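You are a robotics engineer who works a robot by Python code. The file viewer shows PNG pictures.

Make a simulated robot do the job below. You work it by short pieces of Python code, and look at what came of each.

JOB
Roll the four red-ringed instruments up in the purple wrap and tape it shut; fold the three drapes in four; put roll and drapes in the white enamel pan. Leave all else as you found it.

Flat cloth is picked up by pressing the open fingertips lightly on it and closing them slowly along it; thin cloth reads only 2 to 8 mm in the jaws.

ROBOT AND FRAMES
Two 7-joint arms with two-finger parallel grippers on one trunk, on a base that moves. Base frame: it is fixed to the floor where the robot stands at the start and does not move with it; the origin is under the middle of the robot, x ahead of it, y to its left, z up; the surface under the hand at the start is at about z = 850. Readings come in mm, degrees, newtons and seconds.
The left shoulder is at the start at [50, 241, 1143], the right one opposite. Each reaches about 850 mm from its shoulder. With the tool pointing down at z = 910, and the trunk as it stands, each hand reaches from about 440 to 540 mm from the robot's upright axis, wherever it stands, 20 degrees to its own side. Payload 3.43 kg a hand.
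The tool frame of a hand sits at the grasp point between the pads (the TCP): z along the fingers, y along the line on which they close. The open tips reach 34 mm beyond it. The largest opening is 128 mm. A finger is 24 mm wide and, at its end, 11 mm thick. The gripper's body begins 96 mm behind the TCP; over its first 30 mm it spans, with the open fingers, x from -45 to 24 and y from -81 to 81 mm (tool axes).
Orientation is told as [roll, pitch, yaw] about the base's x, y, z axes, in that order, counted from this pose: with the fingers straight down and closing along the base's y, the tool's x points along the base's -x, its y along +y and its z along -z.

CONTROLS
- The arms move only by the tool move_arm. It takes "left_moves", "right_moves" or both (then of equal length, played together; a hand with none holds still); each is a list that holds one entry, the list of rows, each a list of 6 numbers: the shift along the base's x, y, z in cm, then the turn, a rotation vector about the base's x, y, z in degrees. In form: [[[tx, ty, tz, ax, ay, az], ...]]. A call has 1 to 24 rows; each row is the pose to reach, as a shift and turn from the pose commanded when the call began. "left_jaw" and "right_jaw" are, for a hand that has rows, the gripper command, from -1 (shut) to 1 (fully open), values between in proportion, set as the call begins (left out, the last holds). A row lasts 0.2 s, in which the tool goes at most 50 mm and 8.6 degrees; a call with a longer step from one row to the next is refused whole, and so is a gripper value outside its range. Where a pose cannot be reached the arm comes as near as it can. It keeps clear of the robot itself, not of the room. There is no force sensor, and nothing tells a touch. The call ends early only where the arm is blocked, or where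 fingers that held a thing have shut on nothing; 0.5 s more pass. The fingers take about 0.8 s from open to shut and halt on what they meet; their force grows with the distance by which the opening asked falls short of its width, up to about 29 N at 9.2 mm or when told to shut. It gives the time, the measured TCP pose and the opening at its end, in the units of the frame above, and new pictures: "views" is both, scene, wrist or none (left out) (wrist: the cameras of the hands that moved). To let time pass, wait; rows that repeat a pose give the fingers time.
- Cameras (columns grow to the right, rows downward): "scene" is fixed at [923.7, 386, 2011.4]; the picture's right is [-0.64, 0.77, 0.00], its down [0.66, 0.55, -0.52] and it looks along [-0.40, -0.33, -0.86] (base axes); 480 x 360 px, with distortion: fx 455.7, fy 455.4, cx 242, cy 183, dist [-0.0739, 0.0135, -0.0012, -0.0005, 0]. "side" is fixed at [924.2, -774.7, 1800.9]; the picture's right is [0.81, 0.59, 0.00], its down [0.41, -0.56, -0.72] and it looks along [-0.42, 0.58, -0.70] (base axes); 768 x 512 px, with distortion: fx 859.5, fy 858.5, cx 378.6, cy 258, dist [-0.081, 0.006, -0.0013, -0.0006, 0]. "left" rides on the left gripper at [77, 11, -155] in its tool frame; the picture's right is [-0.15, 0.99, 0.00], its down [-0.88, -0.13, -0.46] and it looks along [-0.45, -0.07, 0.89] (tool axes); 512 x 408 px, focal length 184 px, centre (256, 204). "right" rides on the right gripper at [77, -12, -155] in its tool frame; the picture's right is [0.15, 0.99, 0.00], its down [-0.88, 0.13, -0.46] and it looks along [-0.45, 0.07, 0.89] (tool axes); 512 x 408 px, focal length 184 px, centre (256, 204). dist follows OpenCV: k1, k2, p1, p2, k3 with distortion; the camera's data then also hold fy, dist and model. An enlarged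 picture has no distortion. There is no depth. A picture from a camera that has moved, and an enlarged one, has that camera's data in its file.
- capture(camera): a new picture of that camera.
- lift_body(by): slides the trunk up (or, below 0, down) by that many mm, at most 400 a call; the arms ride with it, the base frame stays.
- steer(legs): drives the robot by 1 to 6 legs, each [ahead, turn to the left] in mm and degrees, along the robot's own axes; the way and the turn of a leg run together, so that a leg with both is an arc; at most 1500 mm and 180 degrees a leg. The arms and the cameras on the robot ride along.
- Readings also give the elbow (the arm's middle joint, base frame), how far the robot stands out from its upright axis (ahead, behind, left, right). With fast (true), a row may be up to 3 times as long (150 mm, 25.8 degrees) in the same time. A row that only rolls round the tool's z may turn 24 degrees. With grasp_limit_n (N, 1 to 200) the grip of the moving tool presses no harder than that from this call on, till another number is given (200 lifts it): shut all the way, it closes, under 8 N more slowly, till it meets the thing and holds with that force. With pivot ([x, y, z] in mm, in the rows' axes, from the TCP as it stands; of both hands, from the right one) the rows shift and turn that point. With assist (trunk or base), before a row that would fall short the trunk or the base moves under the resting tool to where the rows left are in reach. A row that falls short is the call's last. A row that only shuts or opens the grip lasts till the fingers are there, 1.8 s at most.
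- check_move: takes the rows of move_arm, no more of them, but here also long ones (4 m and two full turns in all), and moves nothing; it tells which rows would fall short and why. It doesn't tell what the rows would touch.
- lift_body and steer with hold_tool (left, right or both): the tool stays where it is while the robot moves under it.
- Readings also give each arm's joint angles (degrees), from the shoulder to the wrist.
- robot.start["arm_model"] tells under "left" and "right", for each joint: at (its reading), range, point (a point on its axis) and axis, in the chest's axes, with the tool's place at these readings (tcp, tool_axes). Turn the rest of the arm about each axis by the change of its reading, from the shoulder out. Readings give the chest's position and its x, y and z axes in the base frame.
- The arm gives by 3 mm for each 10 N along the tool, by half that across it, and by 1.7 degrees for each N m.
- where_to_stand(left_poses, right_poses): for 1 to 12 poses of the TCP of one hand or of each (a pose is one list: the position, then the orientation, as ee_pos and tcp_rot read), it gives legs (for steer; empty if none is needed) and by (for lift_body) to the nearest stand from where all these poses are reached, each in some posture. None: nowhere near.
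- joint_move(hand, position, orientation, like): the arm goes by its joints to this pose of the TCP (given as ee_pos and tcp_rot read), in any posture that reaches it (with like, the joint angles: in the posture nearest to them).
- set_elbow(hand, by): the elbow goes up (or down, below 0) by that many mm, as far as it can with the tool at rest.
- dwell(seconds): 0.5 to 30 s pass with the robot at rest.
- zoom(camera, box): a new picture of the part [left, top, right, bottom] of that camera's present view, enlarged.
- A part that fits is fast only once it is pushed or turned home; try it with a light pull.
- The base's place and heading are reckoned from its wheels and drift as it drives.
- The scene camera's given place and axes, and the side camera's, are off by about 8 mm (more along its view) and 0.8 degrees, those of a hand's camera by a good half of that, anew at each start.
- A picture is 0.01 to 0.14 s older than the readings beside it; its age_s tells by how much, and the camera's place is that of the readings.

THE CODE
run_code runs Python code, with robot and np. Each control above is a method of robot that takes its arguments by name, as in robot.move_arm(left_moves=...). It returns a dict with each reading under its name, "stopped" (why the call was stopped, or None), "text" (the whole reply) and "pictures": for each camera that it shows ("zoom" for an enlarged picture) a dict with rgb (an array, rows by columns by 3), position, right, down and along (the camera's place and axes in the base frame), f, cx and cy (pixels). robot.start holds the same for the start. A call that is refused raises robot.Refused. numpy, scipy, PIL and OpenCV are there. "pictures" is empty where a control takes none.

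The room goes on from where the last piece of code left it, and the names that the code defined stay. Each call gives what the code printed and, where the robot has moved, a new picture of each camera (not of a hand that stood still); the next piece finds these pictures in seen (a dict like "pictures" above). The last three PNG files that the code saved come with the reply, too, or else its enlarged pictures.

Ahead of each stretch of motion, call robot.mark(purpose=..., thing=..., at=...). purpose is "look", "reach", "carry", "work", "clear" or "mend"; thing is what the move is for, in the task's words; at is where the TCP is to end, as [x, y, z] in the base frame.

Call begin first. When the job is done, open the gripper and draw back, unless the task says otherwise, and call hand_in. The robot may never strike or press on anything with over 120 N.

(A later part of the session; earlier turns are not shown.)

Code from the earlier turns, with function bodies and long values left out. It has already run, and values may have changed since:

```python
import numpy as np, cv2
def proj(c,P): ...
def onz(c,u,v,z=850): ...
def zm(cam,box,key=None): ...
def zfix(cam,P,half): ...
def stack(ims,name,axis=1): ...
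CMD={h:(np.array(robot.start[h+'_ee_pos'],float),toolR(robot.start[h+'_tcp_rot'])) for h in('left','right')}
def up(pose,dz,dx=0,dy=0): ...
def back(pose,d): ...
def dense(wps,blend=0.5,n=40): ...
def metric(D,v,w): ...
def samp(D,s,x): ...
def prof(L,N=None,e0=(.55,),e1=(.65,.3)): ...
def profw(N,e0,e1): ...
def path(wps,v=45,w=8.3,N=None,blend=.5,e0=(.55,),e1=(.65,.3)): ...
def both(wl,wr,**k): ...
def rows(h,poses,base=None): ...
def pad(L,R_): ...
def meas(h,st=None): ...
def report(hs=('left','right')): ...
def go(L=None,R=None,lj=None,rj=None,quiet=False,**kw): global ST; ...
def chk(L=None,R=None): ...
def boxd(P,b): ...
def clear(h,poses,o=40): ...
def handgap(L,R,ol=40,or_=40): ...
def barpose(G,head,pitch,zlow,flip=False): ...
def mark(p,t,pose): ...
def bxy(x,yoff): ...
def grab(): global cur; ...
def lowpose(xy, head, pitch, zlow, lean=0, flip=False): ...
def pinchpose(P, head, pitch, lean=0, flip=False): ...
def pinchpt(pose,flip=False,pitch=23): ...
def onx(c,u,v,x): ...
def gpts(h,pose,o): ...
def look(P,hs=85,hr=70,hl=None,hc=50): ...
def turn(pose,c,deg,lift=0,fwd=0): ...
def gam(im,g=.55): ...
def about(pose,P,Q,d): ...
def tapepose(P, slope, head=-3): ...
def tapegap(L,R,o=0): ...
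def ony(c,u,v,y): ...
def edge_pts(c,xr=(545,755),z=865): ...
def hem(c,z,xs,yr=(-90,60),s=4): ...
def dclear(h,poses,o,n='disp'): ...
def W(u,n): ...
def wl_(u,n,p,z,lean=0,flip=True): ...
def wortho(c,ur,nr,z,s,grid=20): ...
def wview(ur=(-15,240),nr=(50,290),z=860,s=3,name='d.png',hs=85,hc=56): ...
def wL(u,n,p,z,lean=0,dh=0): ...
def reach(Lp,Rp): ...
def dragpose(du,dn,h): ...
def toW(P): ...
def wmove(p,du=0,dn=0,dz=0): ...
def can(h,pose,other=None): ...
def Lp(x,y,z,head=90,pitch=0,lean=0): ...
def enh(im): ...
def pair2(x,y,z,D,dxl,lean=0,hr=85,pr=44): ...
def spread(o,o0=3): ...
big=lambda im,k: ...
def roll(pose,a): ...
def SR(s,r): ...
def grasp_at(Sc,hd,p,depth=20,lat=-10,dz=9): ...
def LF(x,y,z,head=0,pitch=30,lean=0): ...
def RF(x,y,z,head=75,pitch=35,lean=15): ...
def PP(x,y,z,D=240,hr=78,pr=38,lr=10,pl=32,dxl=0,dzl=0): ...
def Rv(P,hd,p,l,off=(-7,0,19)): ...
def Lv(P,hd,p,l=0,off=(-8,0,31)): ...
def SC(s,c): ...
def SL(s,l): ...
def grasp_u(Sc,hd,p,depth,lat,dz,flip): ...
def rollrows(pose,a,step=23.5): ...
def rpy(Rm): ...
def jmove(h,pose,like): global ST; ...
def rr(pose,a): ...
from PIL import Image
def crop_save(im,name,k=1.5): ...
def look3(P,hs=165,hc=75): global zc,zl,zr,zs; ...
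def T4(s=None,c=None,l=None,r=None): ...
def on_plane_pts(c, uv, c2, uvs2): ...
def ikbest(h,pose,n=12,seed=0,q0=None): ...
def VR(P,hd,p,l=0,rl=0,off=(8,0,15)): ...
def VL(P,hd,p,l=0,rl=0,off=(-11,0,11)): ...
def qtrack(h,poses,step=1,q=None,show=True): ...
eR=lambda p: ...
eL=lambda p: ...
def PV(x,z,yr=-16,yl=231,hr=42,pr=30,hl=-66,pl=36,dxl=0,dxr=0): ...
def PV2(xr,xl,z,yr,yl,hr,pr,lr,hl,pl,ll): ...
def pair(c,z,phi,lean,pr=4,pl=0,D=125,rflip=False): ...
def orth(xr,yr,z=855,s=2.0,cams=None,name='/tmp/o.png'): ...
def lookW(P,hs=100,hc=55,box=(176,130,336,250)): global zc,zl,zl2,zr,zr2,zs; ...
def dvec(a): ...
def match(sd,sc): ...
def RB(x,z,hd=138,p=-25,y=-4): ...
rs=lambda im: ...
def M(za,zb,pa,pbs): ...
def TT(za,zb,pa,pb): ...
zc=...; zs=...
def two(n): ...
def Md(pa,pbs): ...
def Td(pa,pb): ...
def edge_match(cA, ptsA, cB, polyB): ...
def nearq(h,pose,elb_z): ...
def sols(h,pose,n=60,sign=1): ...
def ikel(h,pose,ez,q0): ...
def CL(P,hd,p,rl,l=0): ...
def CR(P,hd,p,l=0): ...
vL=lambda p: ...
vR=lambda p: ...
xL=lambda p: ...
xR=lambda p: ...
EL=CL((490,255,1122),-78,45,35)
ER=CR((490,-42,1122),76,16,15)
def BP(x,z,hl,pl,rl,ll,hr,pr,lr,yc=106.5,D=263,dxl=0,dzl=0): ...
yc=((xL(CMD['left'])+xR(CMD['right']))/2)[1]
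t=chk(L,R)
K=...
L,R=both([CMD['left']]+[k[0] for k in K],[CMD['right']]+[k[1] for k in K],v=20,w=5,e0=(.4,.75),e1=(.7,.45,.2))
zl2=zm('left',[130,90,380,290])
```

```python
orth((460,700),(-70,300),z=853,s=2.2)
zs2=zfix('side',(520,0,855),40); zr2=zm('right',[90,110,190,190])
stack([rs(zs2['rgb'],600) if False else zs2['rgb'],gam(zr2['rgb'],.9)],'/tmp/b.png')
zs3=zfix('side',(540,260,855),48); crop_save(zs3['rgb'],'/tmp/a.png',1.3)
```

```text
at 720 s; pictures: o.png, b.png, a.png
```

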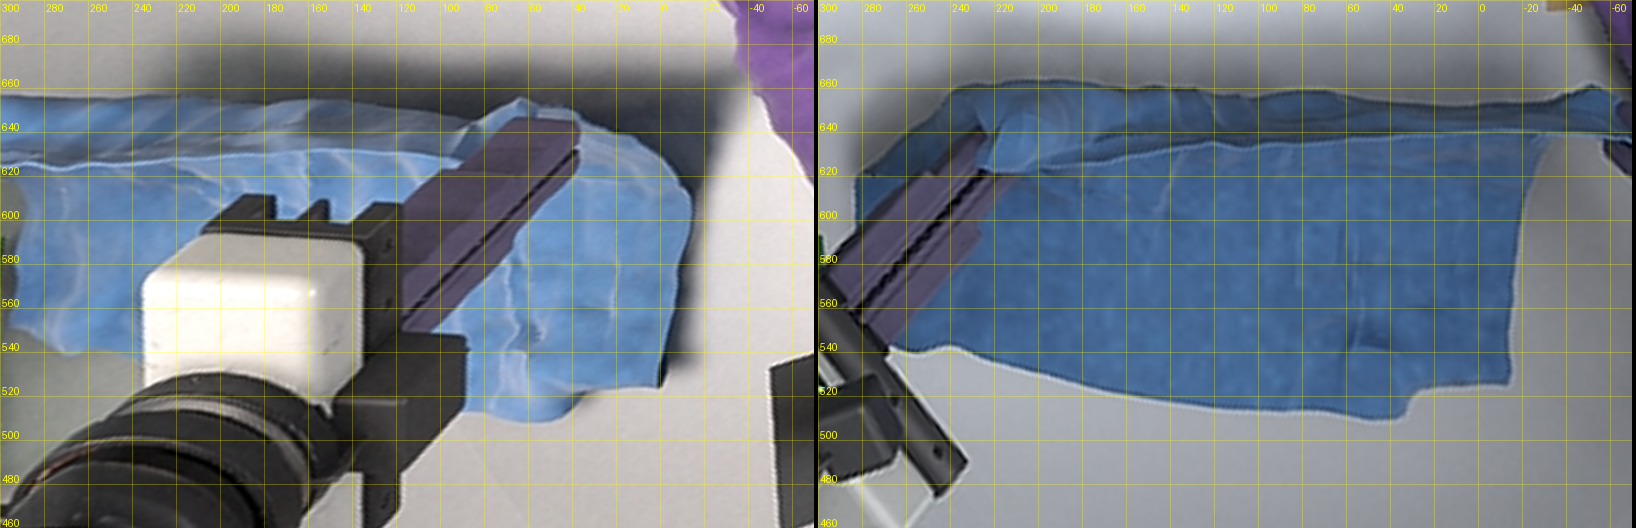

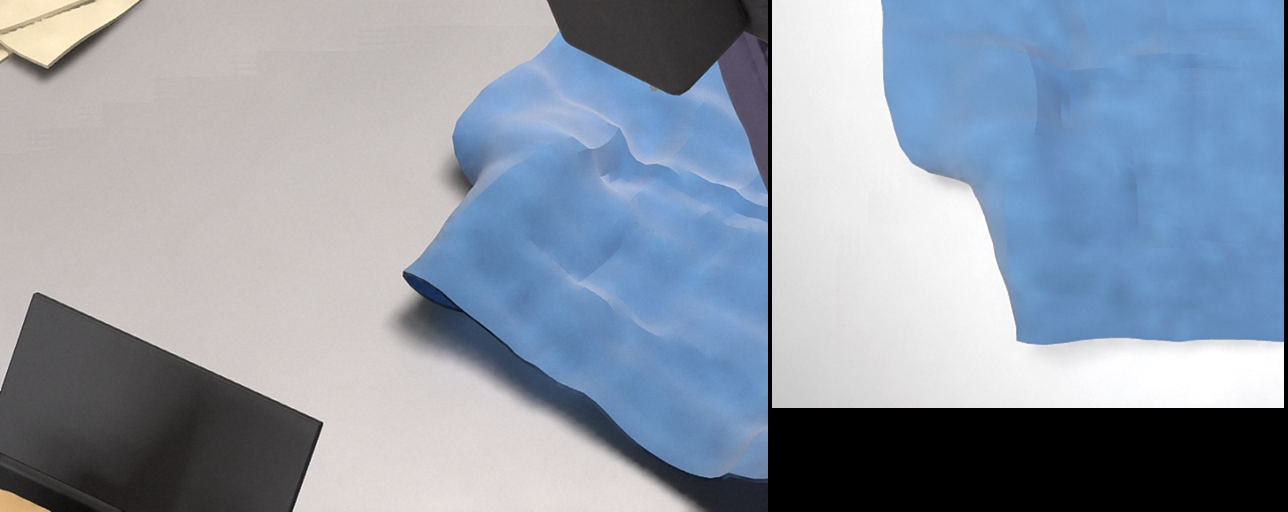

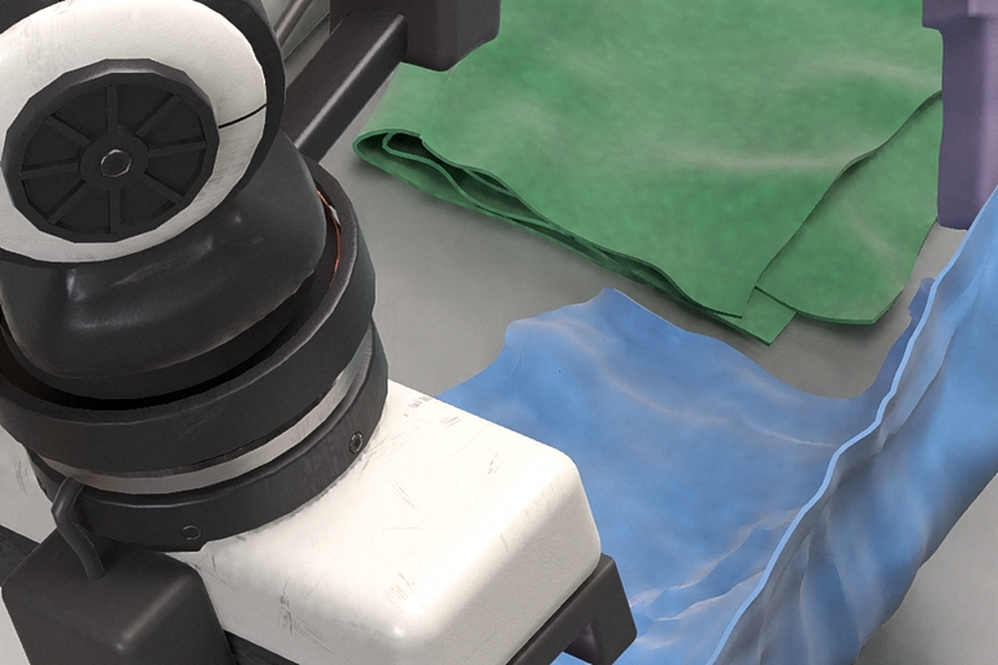

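```python
yc2=yc-14
K=[BP(590,1025,-66,45,20,0,76,16,12,yc-3,dzl=-10,dxl=-8),BP(515,1090,-74,45,24,0,76,16,12,yc-10,dzl=-12,dxl=-6),BP(460,1116,-76,45,24,0,76,16,10,yc2,dzl=-14,dxl=0)]
L,R=both([CMD['left']]+[k[0] for k in K],[CMD['right']]+[k[1] for k in K],v=28,w=6,e0=(.4,.75),e1=(.7,.45,.2))
print([round(np.linalg.norm(xL(a)-xR(b))) for a,b in zip(L,R)])
t=chk(L,R)
if 'every row' in t:
    mark('mend','blue drape',R[-1])
    go(L,R); robot.dwell(seconds=.6)
    look3((480,95,930),150,90)
    zr2=zm('right',[150,20,350,180]); zl2=zm('left',[130,110,330,270])
    stack([gam(zr2['rgb'],.6),gam(zl2['rgb'],.6)],'/tmp/c.png'); crop_save(np.array(Image.open('/tmp/c.png')),'/tmp/c.png',1.7)
```

```text
[263, 263, 263, 263, 264, 264, 264, 264, 264, 264, 264, 264]
chk 12 every row is in reach
t 722.6 rows 12 chest z 1142.6
  left tip [ 469.3  225.3 1098.5] err [-0.6  0.1 -0.5] 0.2 open 1.9 q [69, 60, -32, 97, -67, 95, -10]
  right tip [ 467.2  -45.2 1090.1] err [-0.4 -0.1  0.2] 0.1 open 1.9 q [110, 29, -78, 98, -78, 92, -4]
at 725 s; pictures: scene, right, left, side, a.png, b.png, c.png
```

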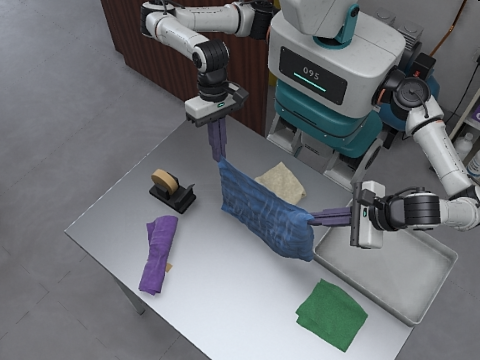

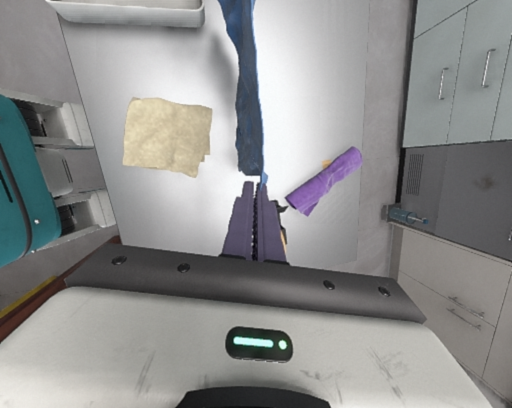

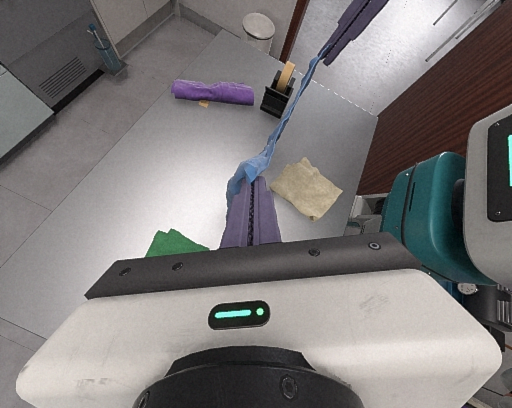

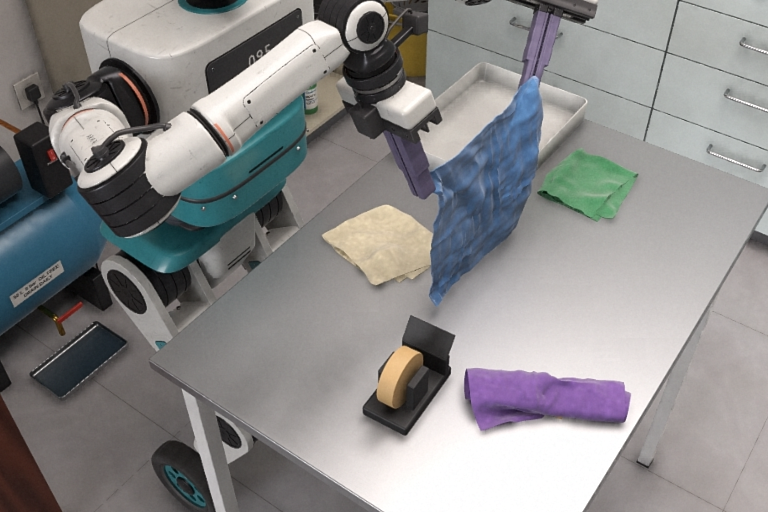

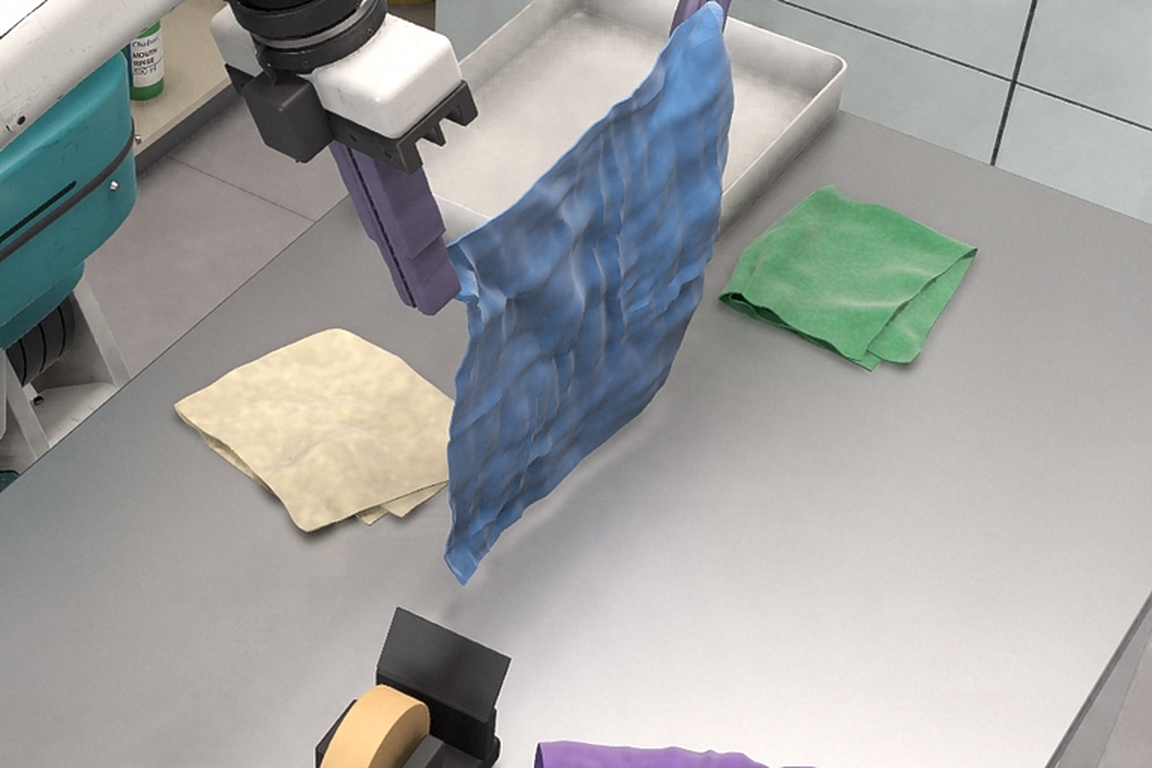

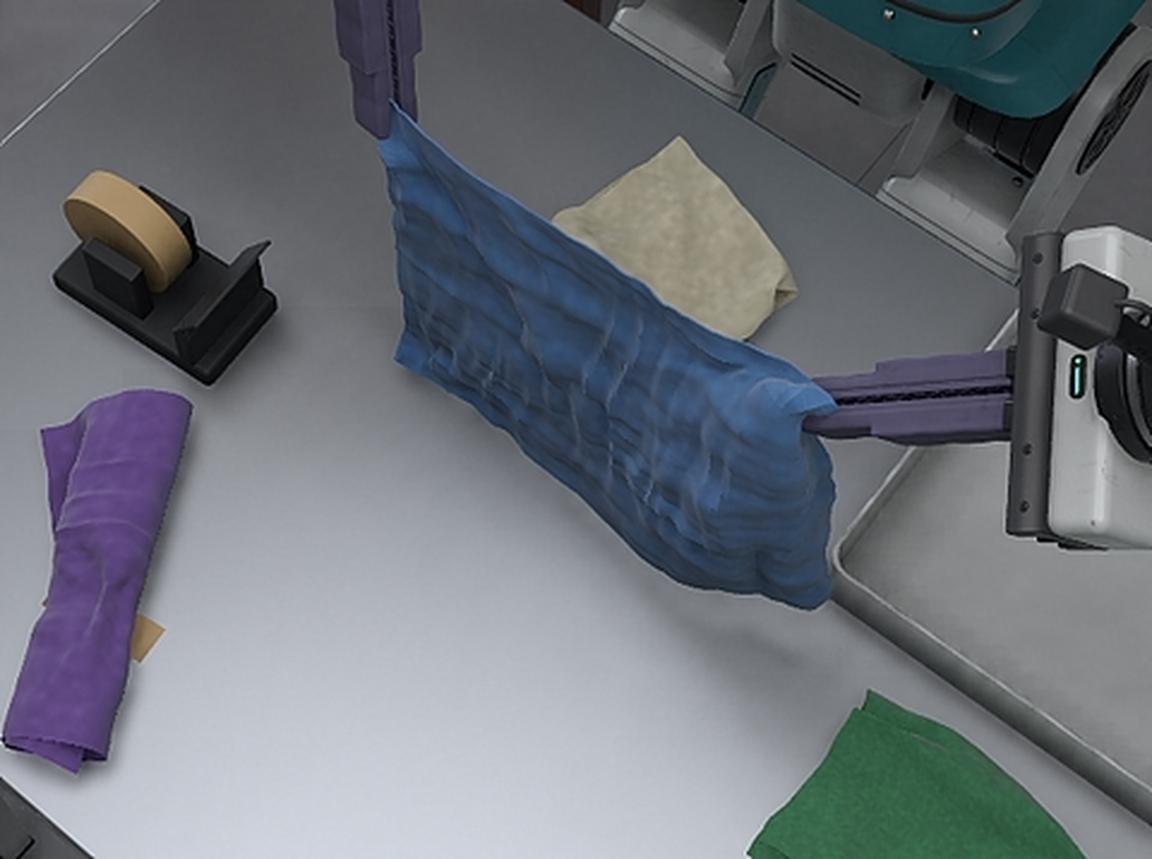

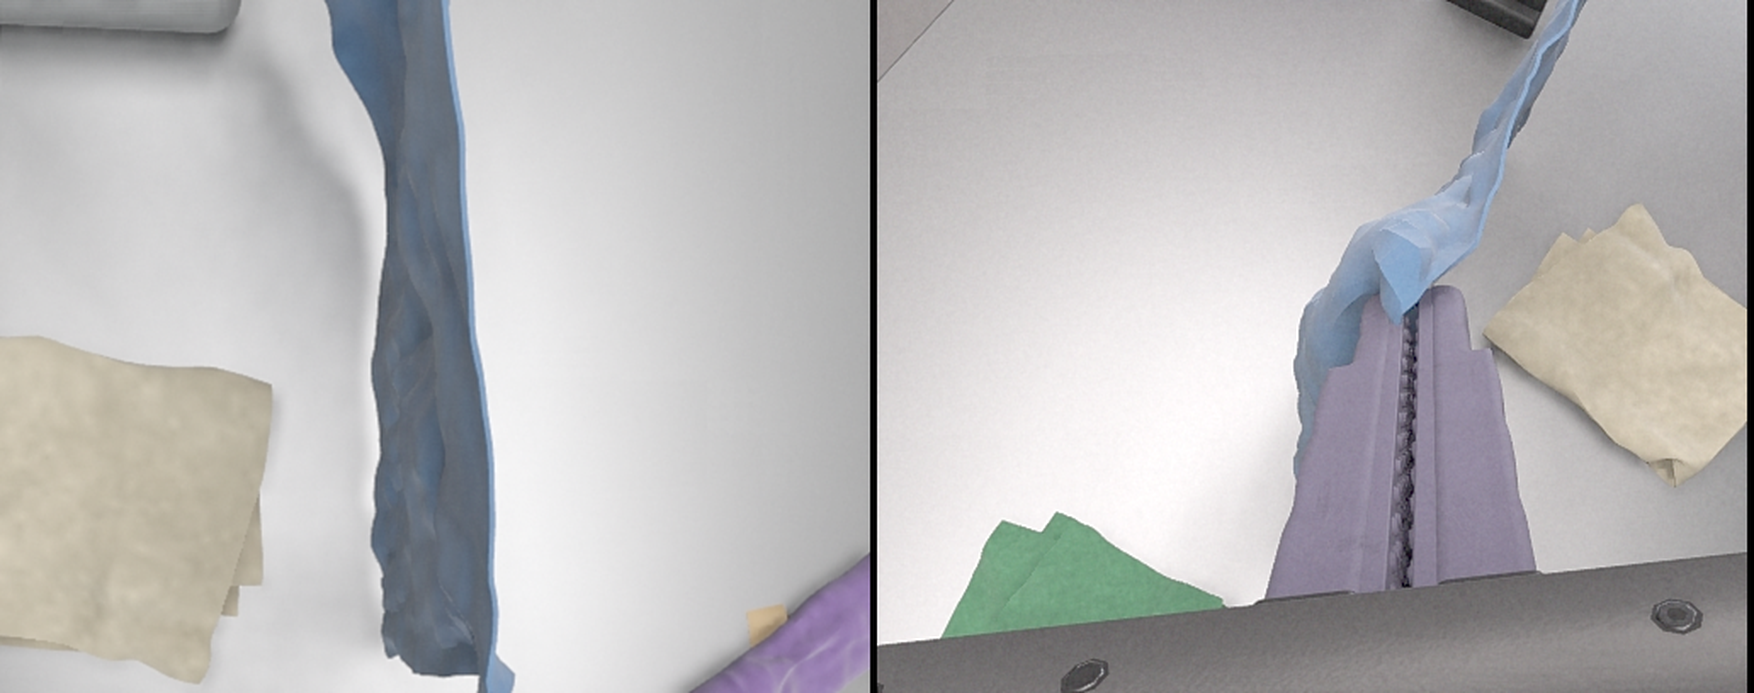

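```python
print('LR',T4(s=(465,584),c=(393,358)))
edge_match(zs,np.array([(490,548),(520,517),(560,483),(600,448),(640,413),(668,380)])/1.5,zc,np.array([(393,358),(450,392),(520,445),(600,510),(660,570),(690,587),(740,593),(815,610),(832,595)])/2.4)
for z in (860,880,900): print(onz(zc,815/2.4,610/2.4,z).round(),proj(zs,onz(zc,815/2.4,610/2.4,z))*1.5)
zs2=zfix('side',(480,-30,880),40); crop_save(zs2['rgb'],'/tmp/a.png',1.3)
zr3=zm('right',[215,140,285,196]); crop_save(gam(zr3['rgb'],.5),'/tmp/b.png',1.5)
```

```text
LR (array([489.7, -33.7, 874.2]), array([0.5, 0.5]))
[327. 365.] [([495.5, -17.0, 893.3], 0.0), ([366.0, 212.6, 618.9], 0.1)] min 0.0
[347. 345.] [([510.5, -14.2, 926.6], 1.3), ([390.6, 209.5, 669.5], 0.1)] min 0.0
[373. 322.] [([479.2, 94.4, 847.4], 0.0), ([427.3, 195.9, 736.3], 0.0)] min 0.0
[400. 299.] [([484.6, 133.8, 850.3], 0.1), ([457.9, 189.1, 792.5], 0.0)] min 0.0
[427. 275.] [([493.2, 167.9, 859.5], 0.0), ([491.9, 170.7, 856.7], 0.0)] min 0.0
[445. 253.] [([505.6, 173.9, 890.6], 0.8), ([504.9, 175.5, 889.0], 0.8)] min 0.8
[458. 251. 860.] [[656.21669562 323.43938785]]
[466. 253. 880.] [[671.80570617 303.04377815]]
[474. 255. 900.] [[687.74555209 282.18915912]]
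at 725 s; pictures: a.png, b.png
```

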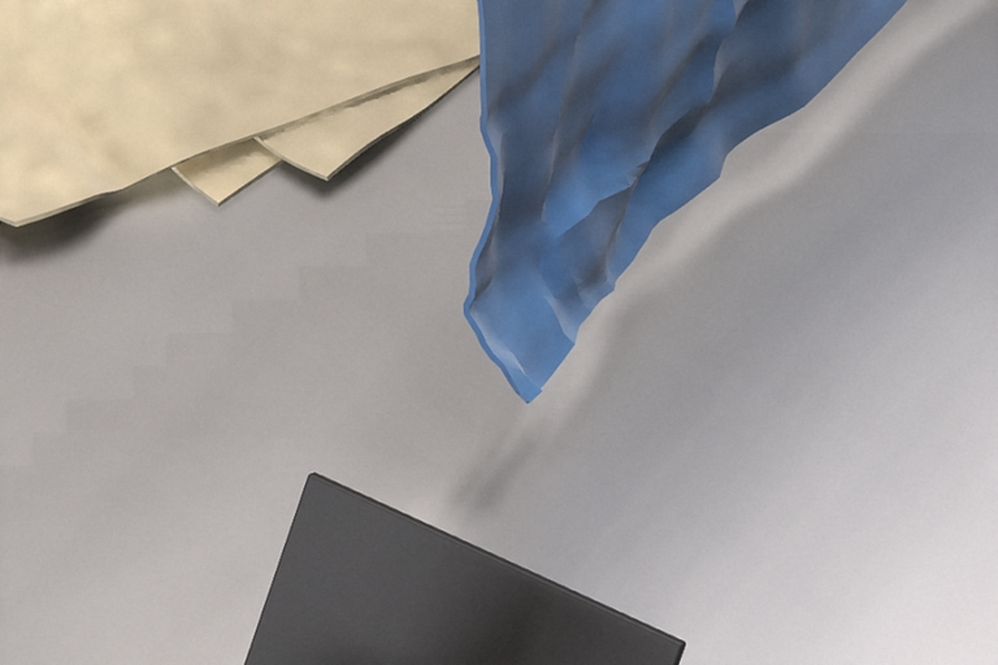

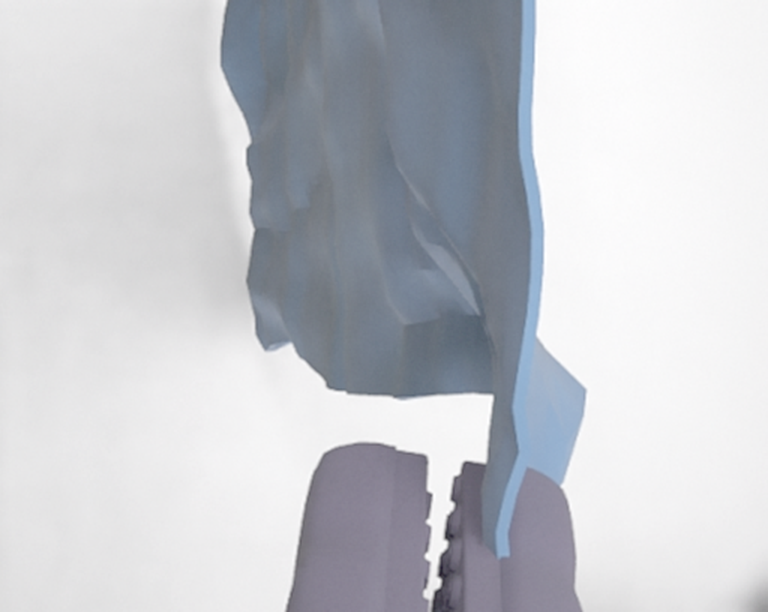

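```python
K=[BP(500,1112,-73,45,24,0,76,16,10,yc2,dzl=-27,dxl=-4,D=262),BP(555,1084,-68,45,20,0,76,16,10,yc2,dzl=-30,dxl=-12,D=261),BP(607,1034,-63,45,17,0,76,16,12,yc2,dzl=-25,dxl=-22,D=261),BP(648,975,-60,45,15,0,76,16,14,yc2,dzl=-20,dxl=-28,D=262)]
L,R=both([CMD['left']]+[k[0] for k in K],[CMD['right']]+[k[1] for k in K],v=24,w=5,e0=(.55,),e1=(.7,.45,.2))
print([round(np.linalg.norm(xL(a)-xR(b))) for a,b in zip(L,R)])
t=chk(L,R)
if 'every row' in t:
    mark('mend','blue drape',R[-1])
    go(L,R)
    look3((570,105,880),190,100)
    orth((440,700),(-80,300),z=853,s=2.1)
```

```text
[264, 264, 264, 263, 263, 263, 263, 263, 263, 263, 263, 264, 264]
chk 13 every row is in reach
t 727.9 rows 13 chest z 1142.6
  left tip [632.8 224.2 952.3] err [-0.3 -0.1 -0.2] 0.3 open 1.9 q [62, 45, -41, 75, -88, 76, -27]
  right tip [657.6 -45.1 949.2] err [ 0.3 -0.1 -0.1] 0.2 open 1.9 q [94, 14, -86, 59, -92, 76, -33]
at 728 s; pictures: scene, right, left, side, b.png, c.png, o.png
```

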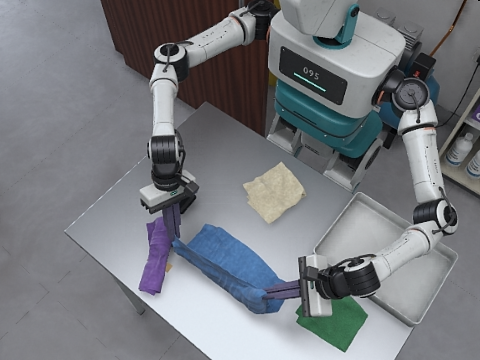

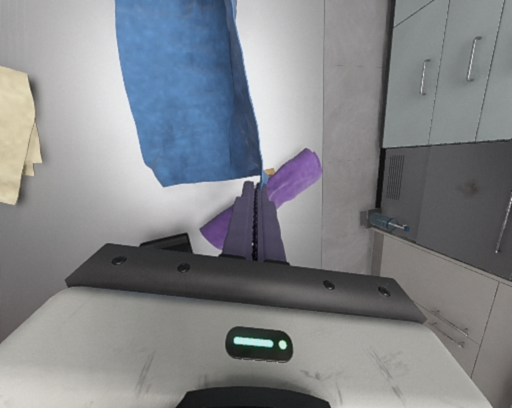

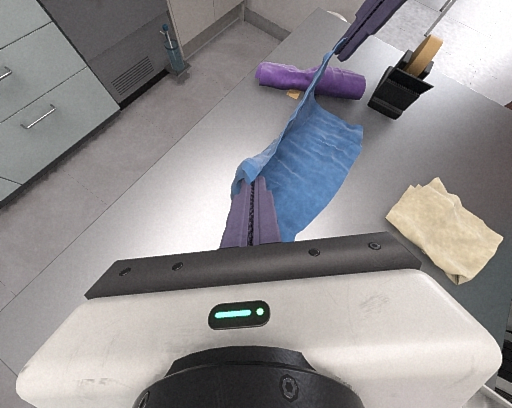

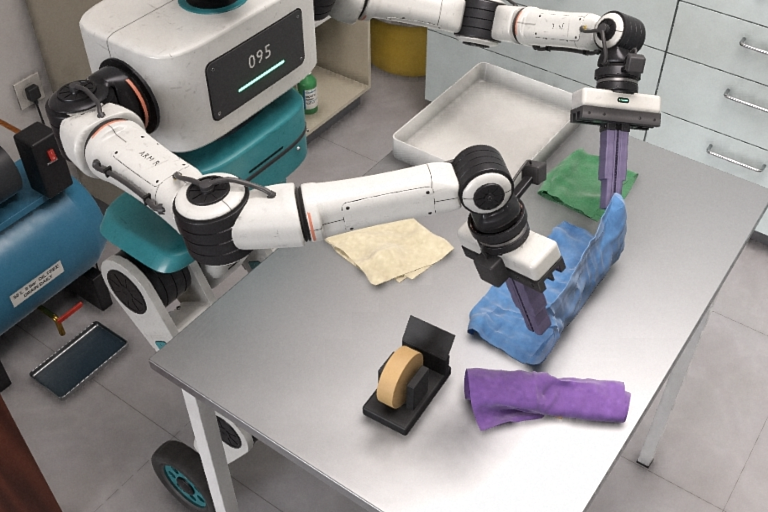

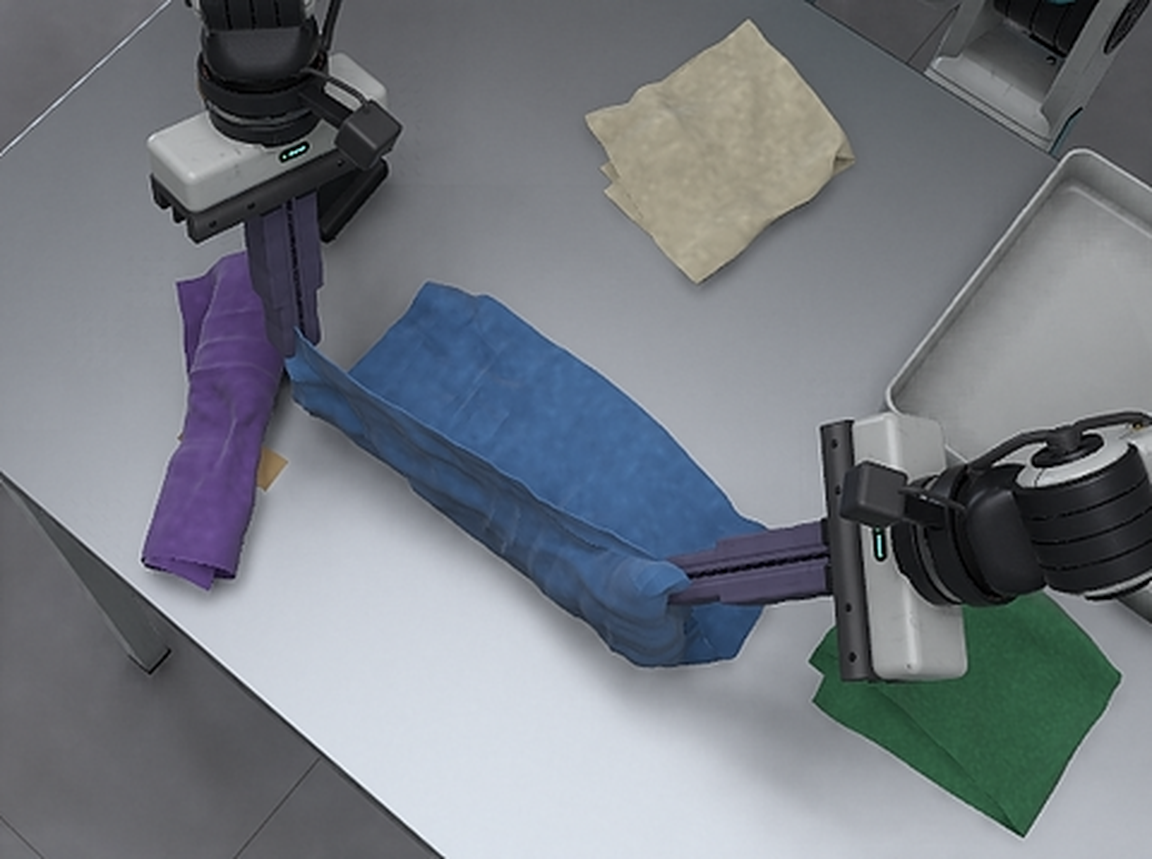

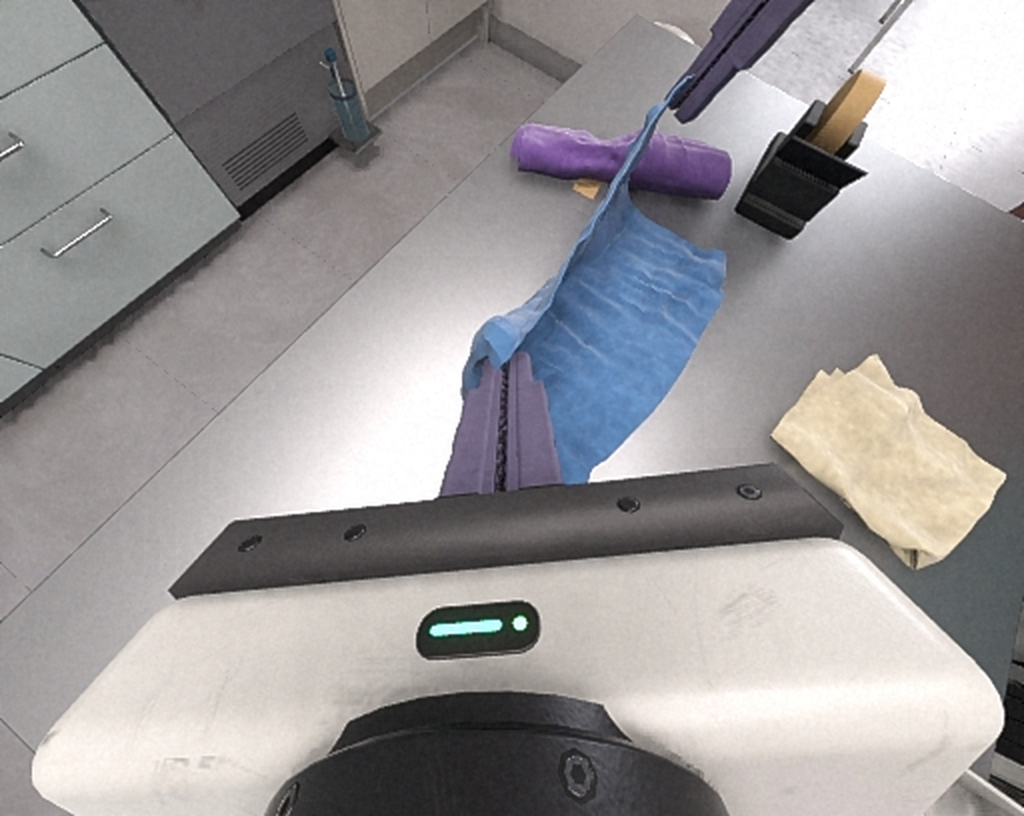

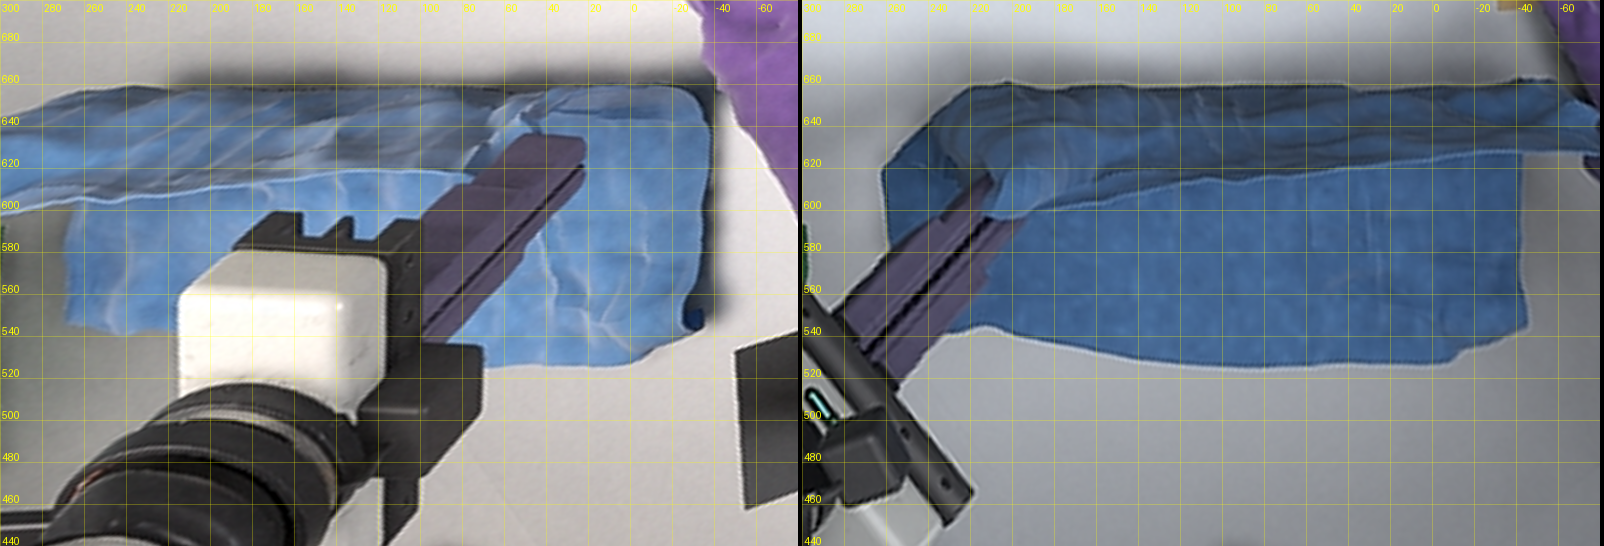

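```python
zs2=zfix('side',(545,-25,855),36); crop_save(zs2['rgb'],'/tmp/a.png',1.2)
yf=112
K=[BP(603,962,-68,45,32,0,78,15,22,96,dzl=-14,dxl=-12,D=262),BP(565,925,-80,45,56,0,80,13,33,106,dzl=-12,dxl=-8,D=262),BP(542,890,-87,45,74,0,80,12,40,yf,dzl=-11,dxl=0,D=262)]
L,R=both([CMD['left']]+[k[0] for k in K],[CMD['right']]+[k[1] for k in K],v=18,w=6.5,e0=(.55,),e1=(.7,.45,.2))
print([round(np.linalg.norm(xL(a)-xR(b))) for a,b in zip(L,R)]); print(vL(L[-1]).round(),vR(R[-1]).round())
t=chk(L,R); qtrack('left',L,100); qtrack('right',R,100); clear('left',L,16); clear('right',R,16)
```

```text
[264, 264, 264, 264, 264, 264, 264, 264, 264, 264, 264]
[542. 257. 879.] [542. -36. 890.]
chk 11 every row is in reach
   [62, 45, -41, 75, -86, 77, -25] 0.1 0.0 [257.0, 453.0, 1049.0]
   [57, 46, -43, 64, -76, 89, -3] 0.0 0.0 [247.0, 454.0, 1030.0]
   [94, 16, -87, 65, -94, 74, -30] 0.0 0.0 [352.0, -310.0, 1167.0]
   [90, 23, -103, 108, -137, 73, 13] 0.1 0.0 [343.0, -345.0, 1136.0]
left clear {'fing-table': (4.7, 10), 'fing-green': (8.9, 10), 'body-green': (29.3, 10)}
right clear {'fing-table': (4.6, 10)}
at 728 s; pictures: scene, side, a.png
```

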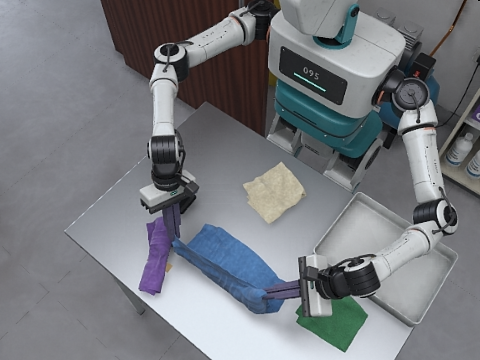

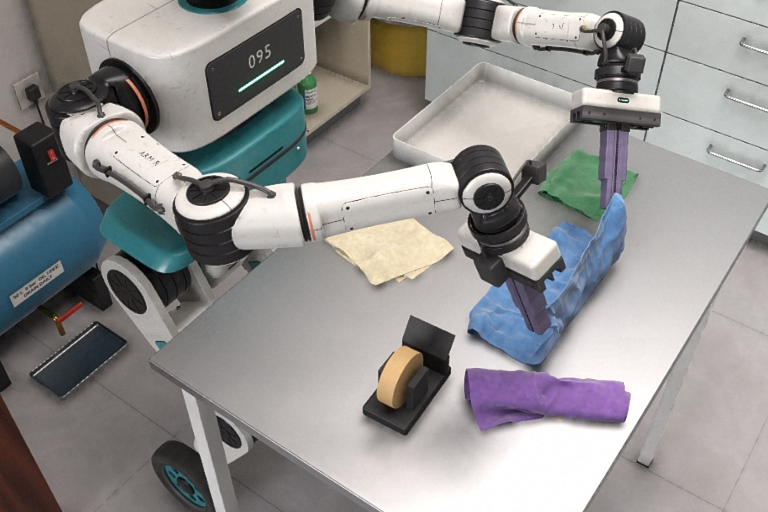

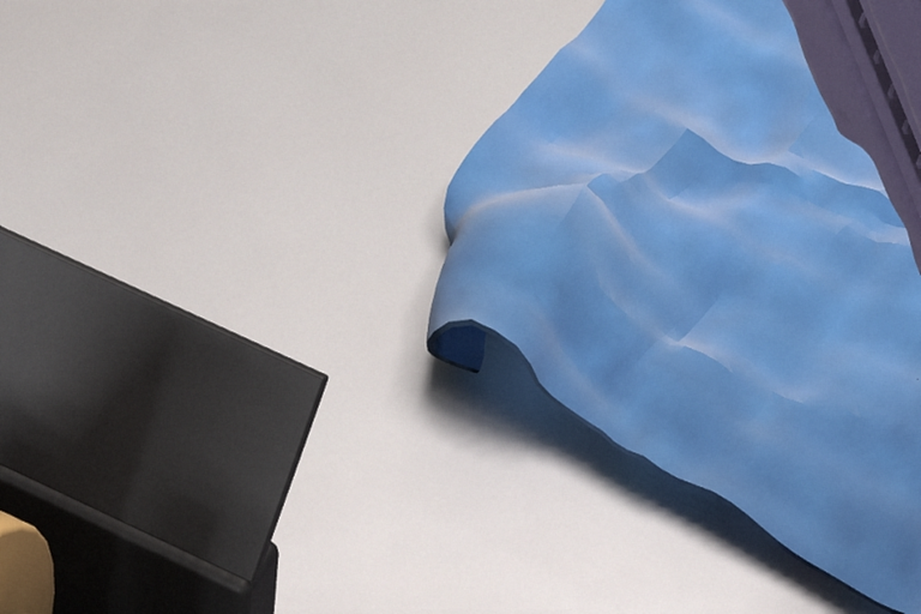

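```python
K=[BP(603,962,-68,45,32,0,78,15,22,96,dzl=-14,dxl=-12,D=262),BP(565,927,-80,45,56,0,80,13,33,106,dzl=-14,dxl=-8,D=262),BP(541,895,-87,45,74,0,80,12,40,yf,dzl=-15,dxl=0,D=262)]
L,R=both([CMD['left']]+[k[0] for k in K],[CMD['right']]+[k[1] for k in K],v=18,w=6.5,e0=(.55,),e1=(.7,.45,.2))
mark('work','blue drape',R[-1])
go(L,R)
look3((590,110,870),180,90)
zl2=zm('left',[156,110,356,270]); zr2=zm('right',[156,90,356,250])
stack([gam(zl2['rgb'],.8),gam(zr2['rgb'],.8)],'/tmp/c.png'); crop_save(np.array(Image.open('/tmp/c.png')),'/tmp/c.png',1.7)
```

```text
t 730.5 rows 10 chest z 1140.6
  left tip [554.2 243.5 870.6] err [-0.  -0.1 -0.7] 0.3 open 1.9 q [56, 46, -43, 65, -75, 88, -3]
  right tip [560.2 -27.5 874.1] err [0.1 0.6 0.1] 0.3 open 1.9 q [91, 23, -103, 109, -136, 73, 13]
at 731 s; pictures: scene, right, left, side, a.png, b.png, c.png
```

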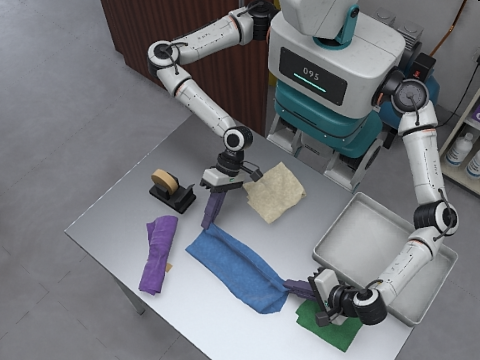

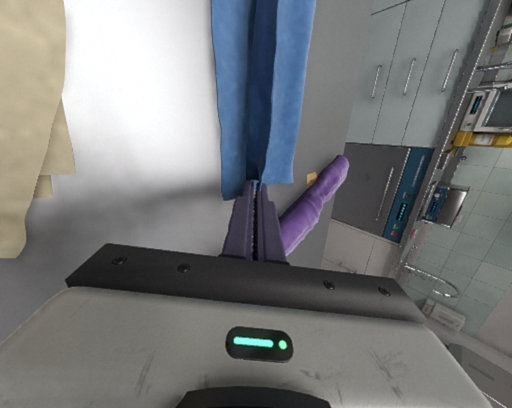

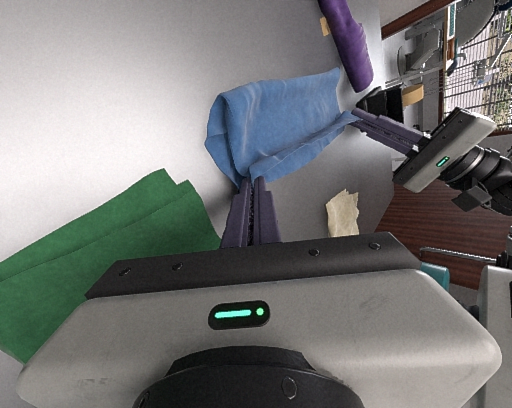

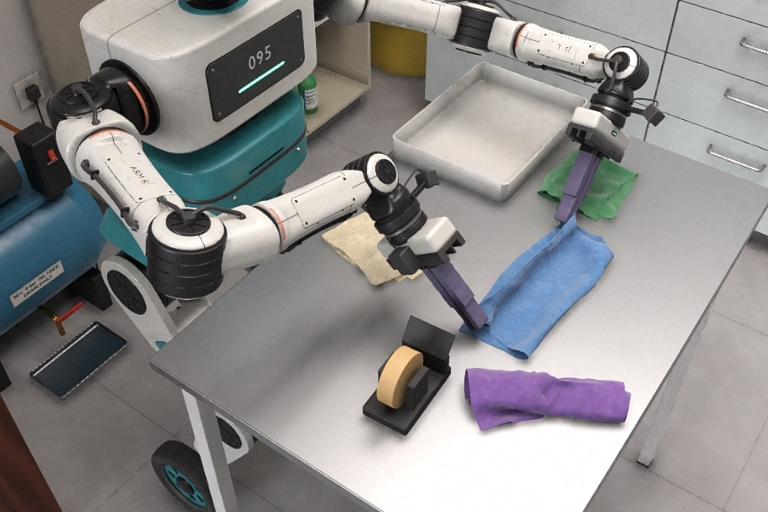

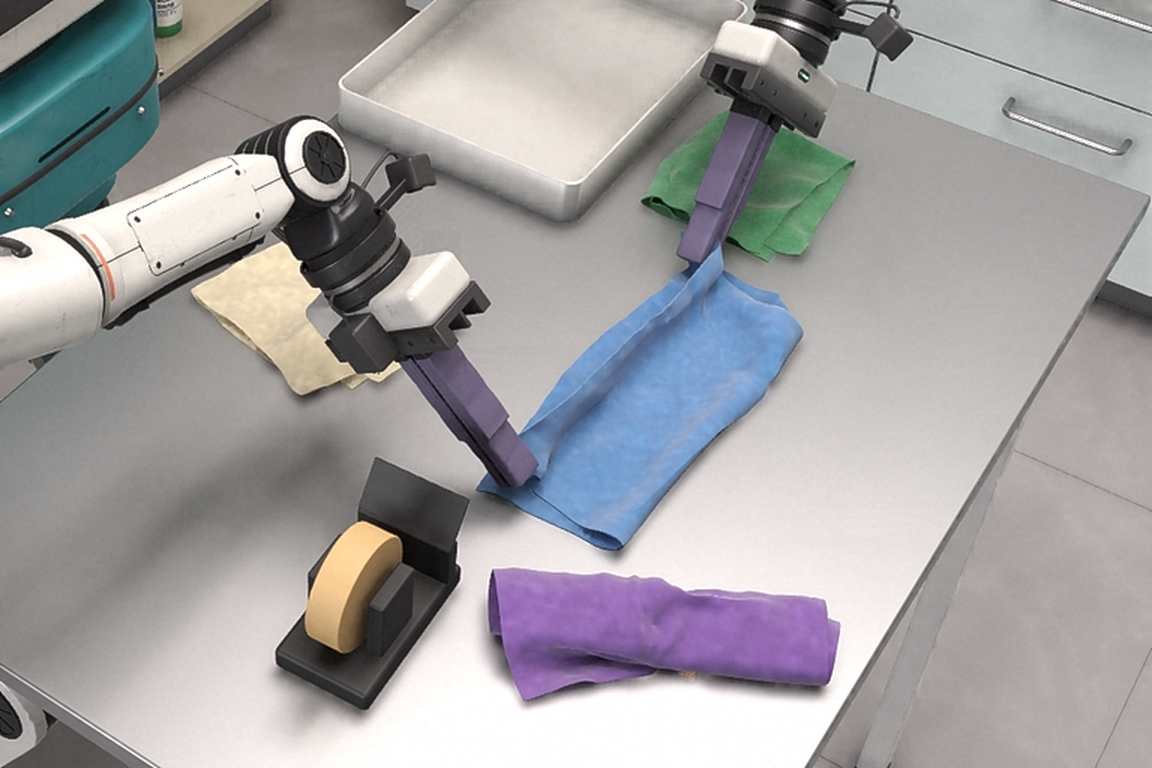

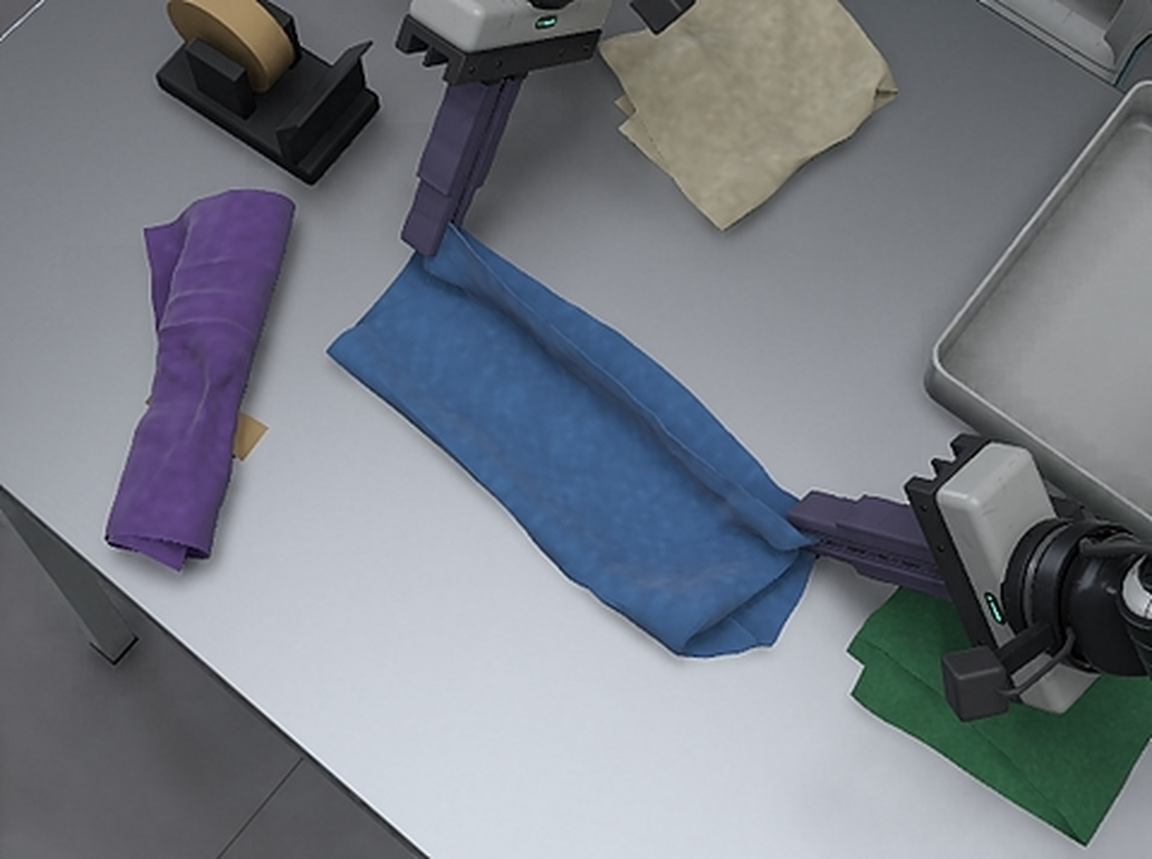

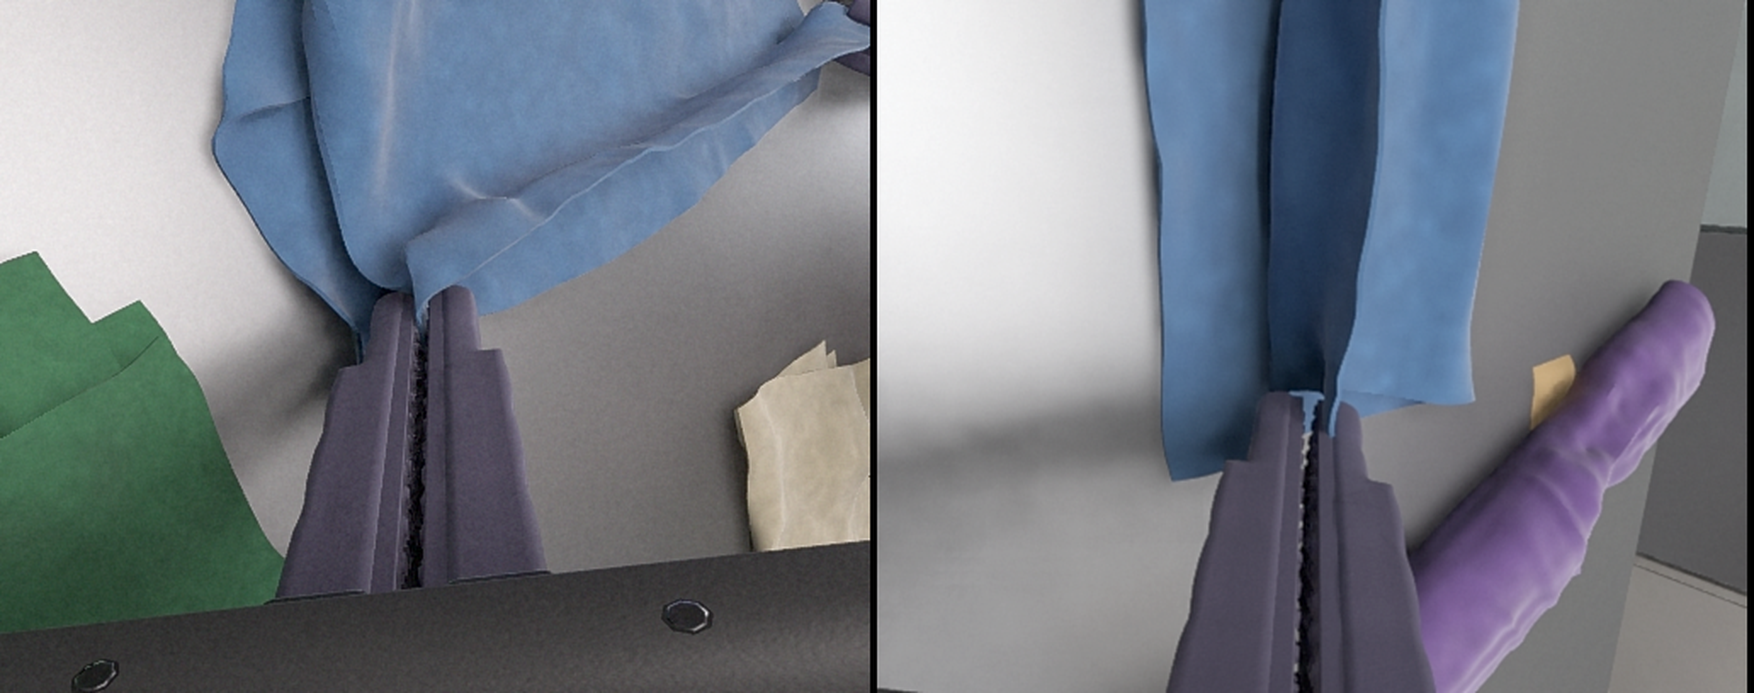

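```python
l,r=BP(521,888,-87,45,78,0,80,12,44,yf+1,dzl=-9,dxl=7,D=264)
L,R=both([CMD['left'],l],[CMD['right'],r],v=10,w=3)
clear('left',L,14); clear('right',R,14); t=chk(L,R)
Lw=path([l,back(l,30),up(back(l,55),25)],v=22); Rw=path([r,back(r,32),up(back(r,55),25)],v=22)
qtrack('left',Lw,100); print(can('left',Lw[-1]),can('right',Rw[-1]))
if 'every row' in t:
    go(L,R)
    look3((560,110,870),170,85)
```

```text
left clear {'fing-table': (5.1, 3), 'fing-green': (8.6, 3), 'body-green': (28.9, 3)}
right clear {'fing-table': (3.7, 3)}
chk 4 every row is in reach
   [55, 49, -43, 68, -74, 89, 2] 0.0 0.0 [233.0, 467.0, 1033.0]
   [61, 51, -41, 66, -72, 96, 3] 0.1 0.0 [236.0, 475.0, 1058.0]
ok ok
t 731.8 rows 4 chest z 1140.6
  left tip [541.7 245.1 869.7] err [ 0.4 -0.4  0.1] 0.2 open 1.9 q [55, 48, -43, 69, -74, 88, 2]
  right tip [541.4 -27.6 867.8] err [-0.1  0.6 -0.5] 0.1 open 1.9 q [89, 23, -105, 114, -143, 77, 19]
at 732 s; pictures: scene, right, left, side, a.png, b.png, c.png
```

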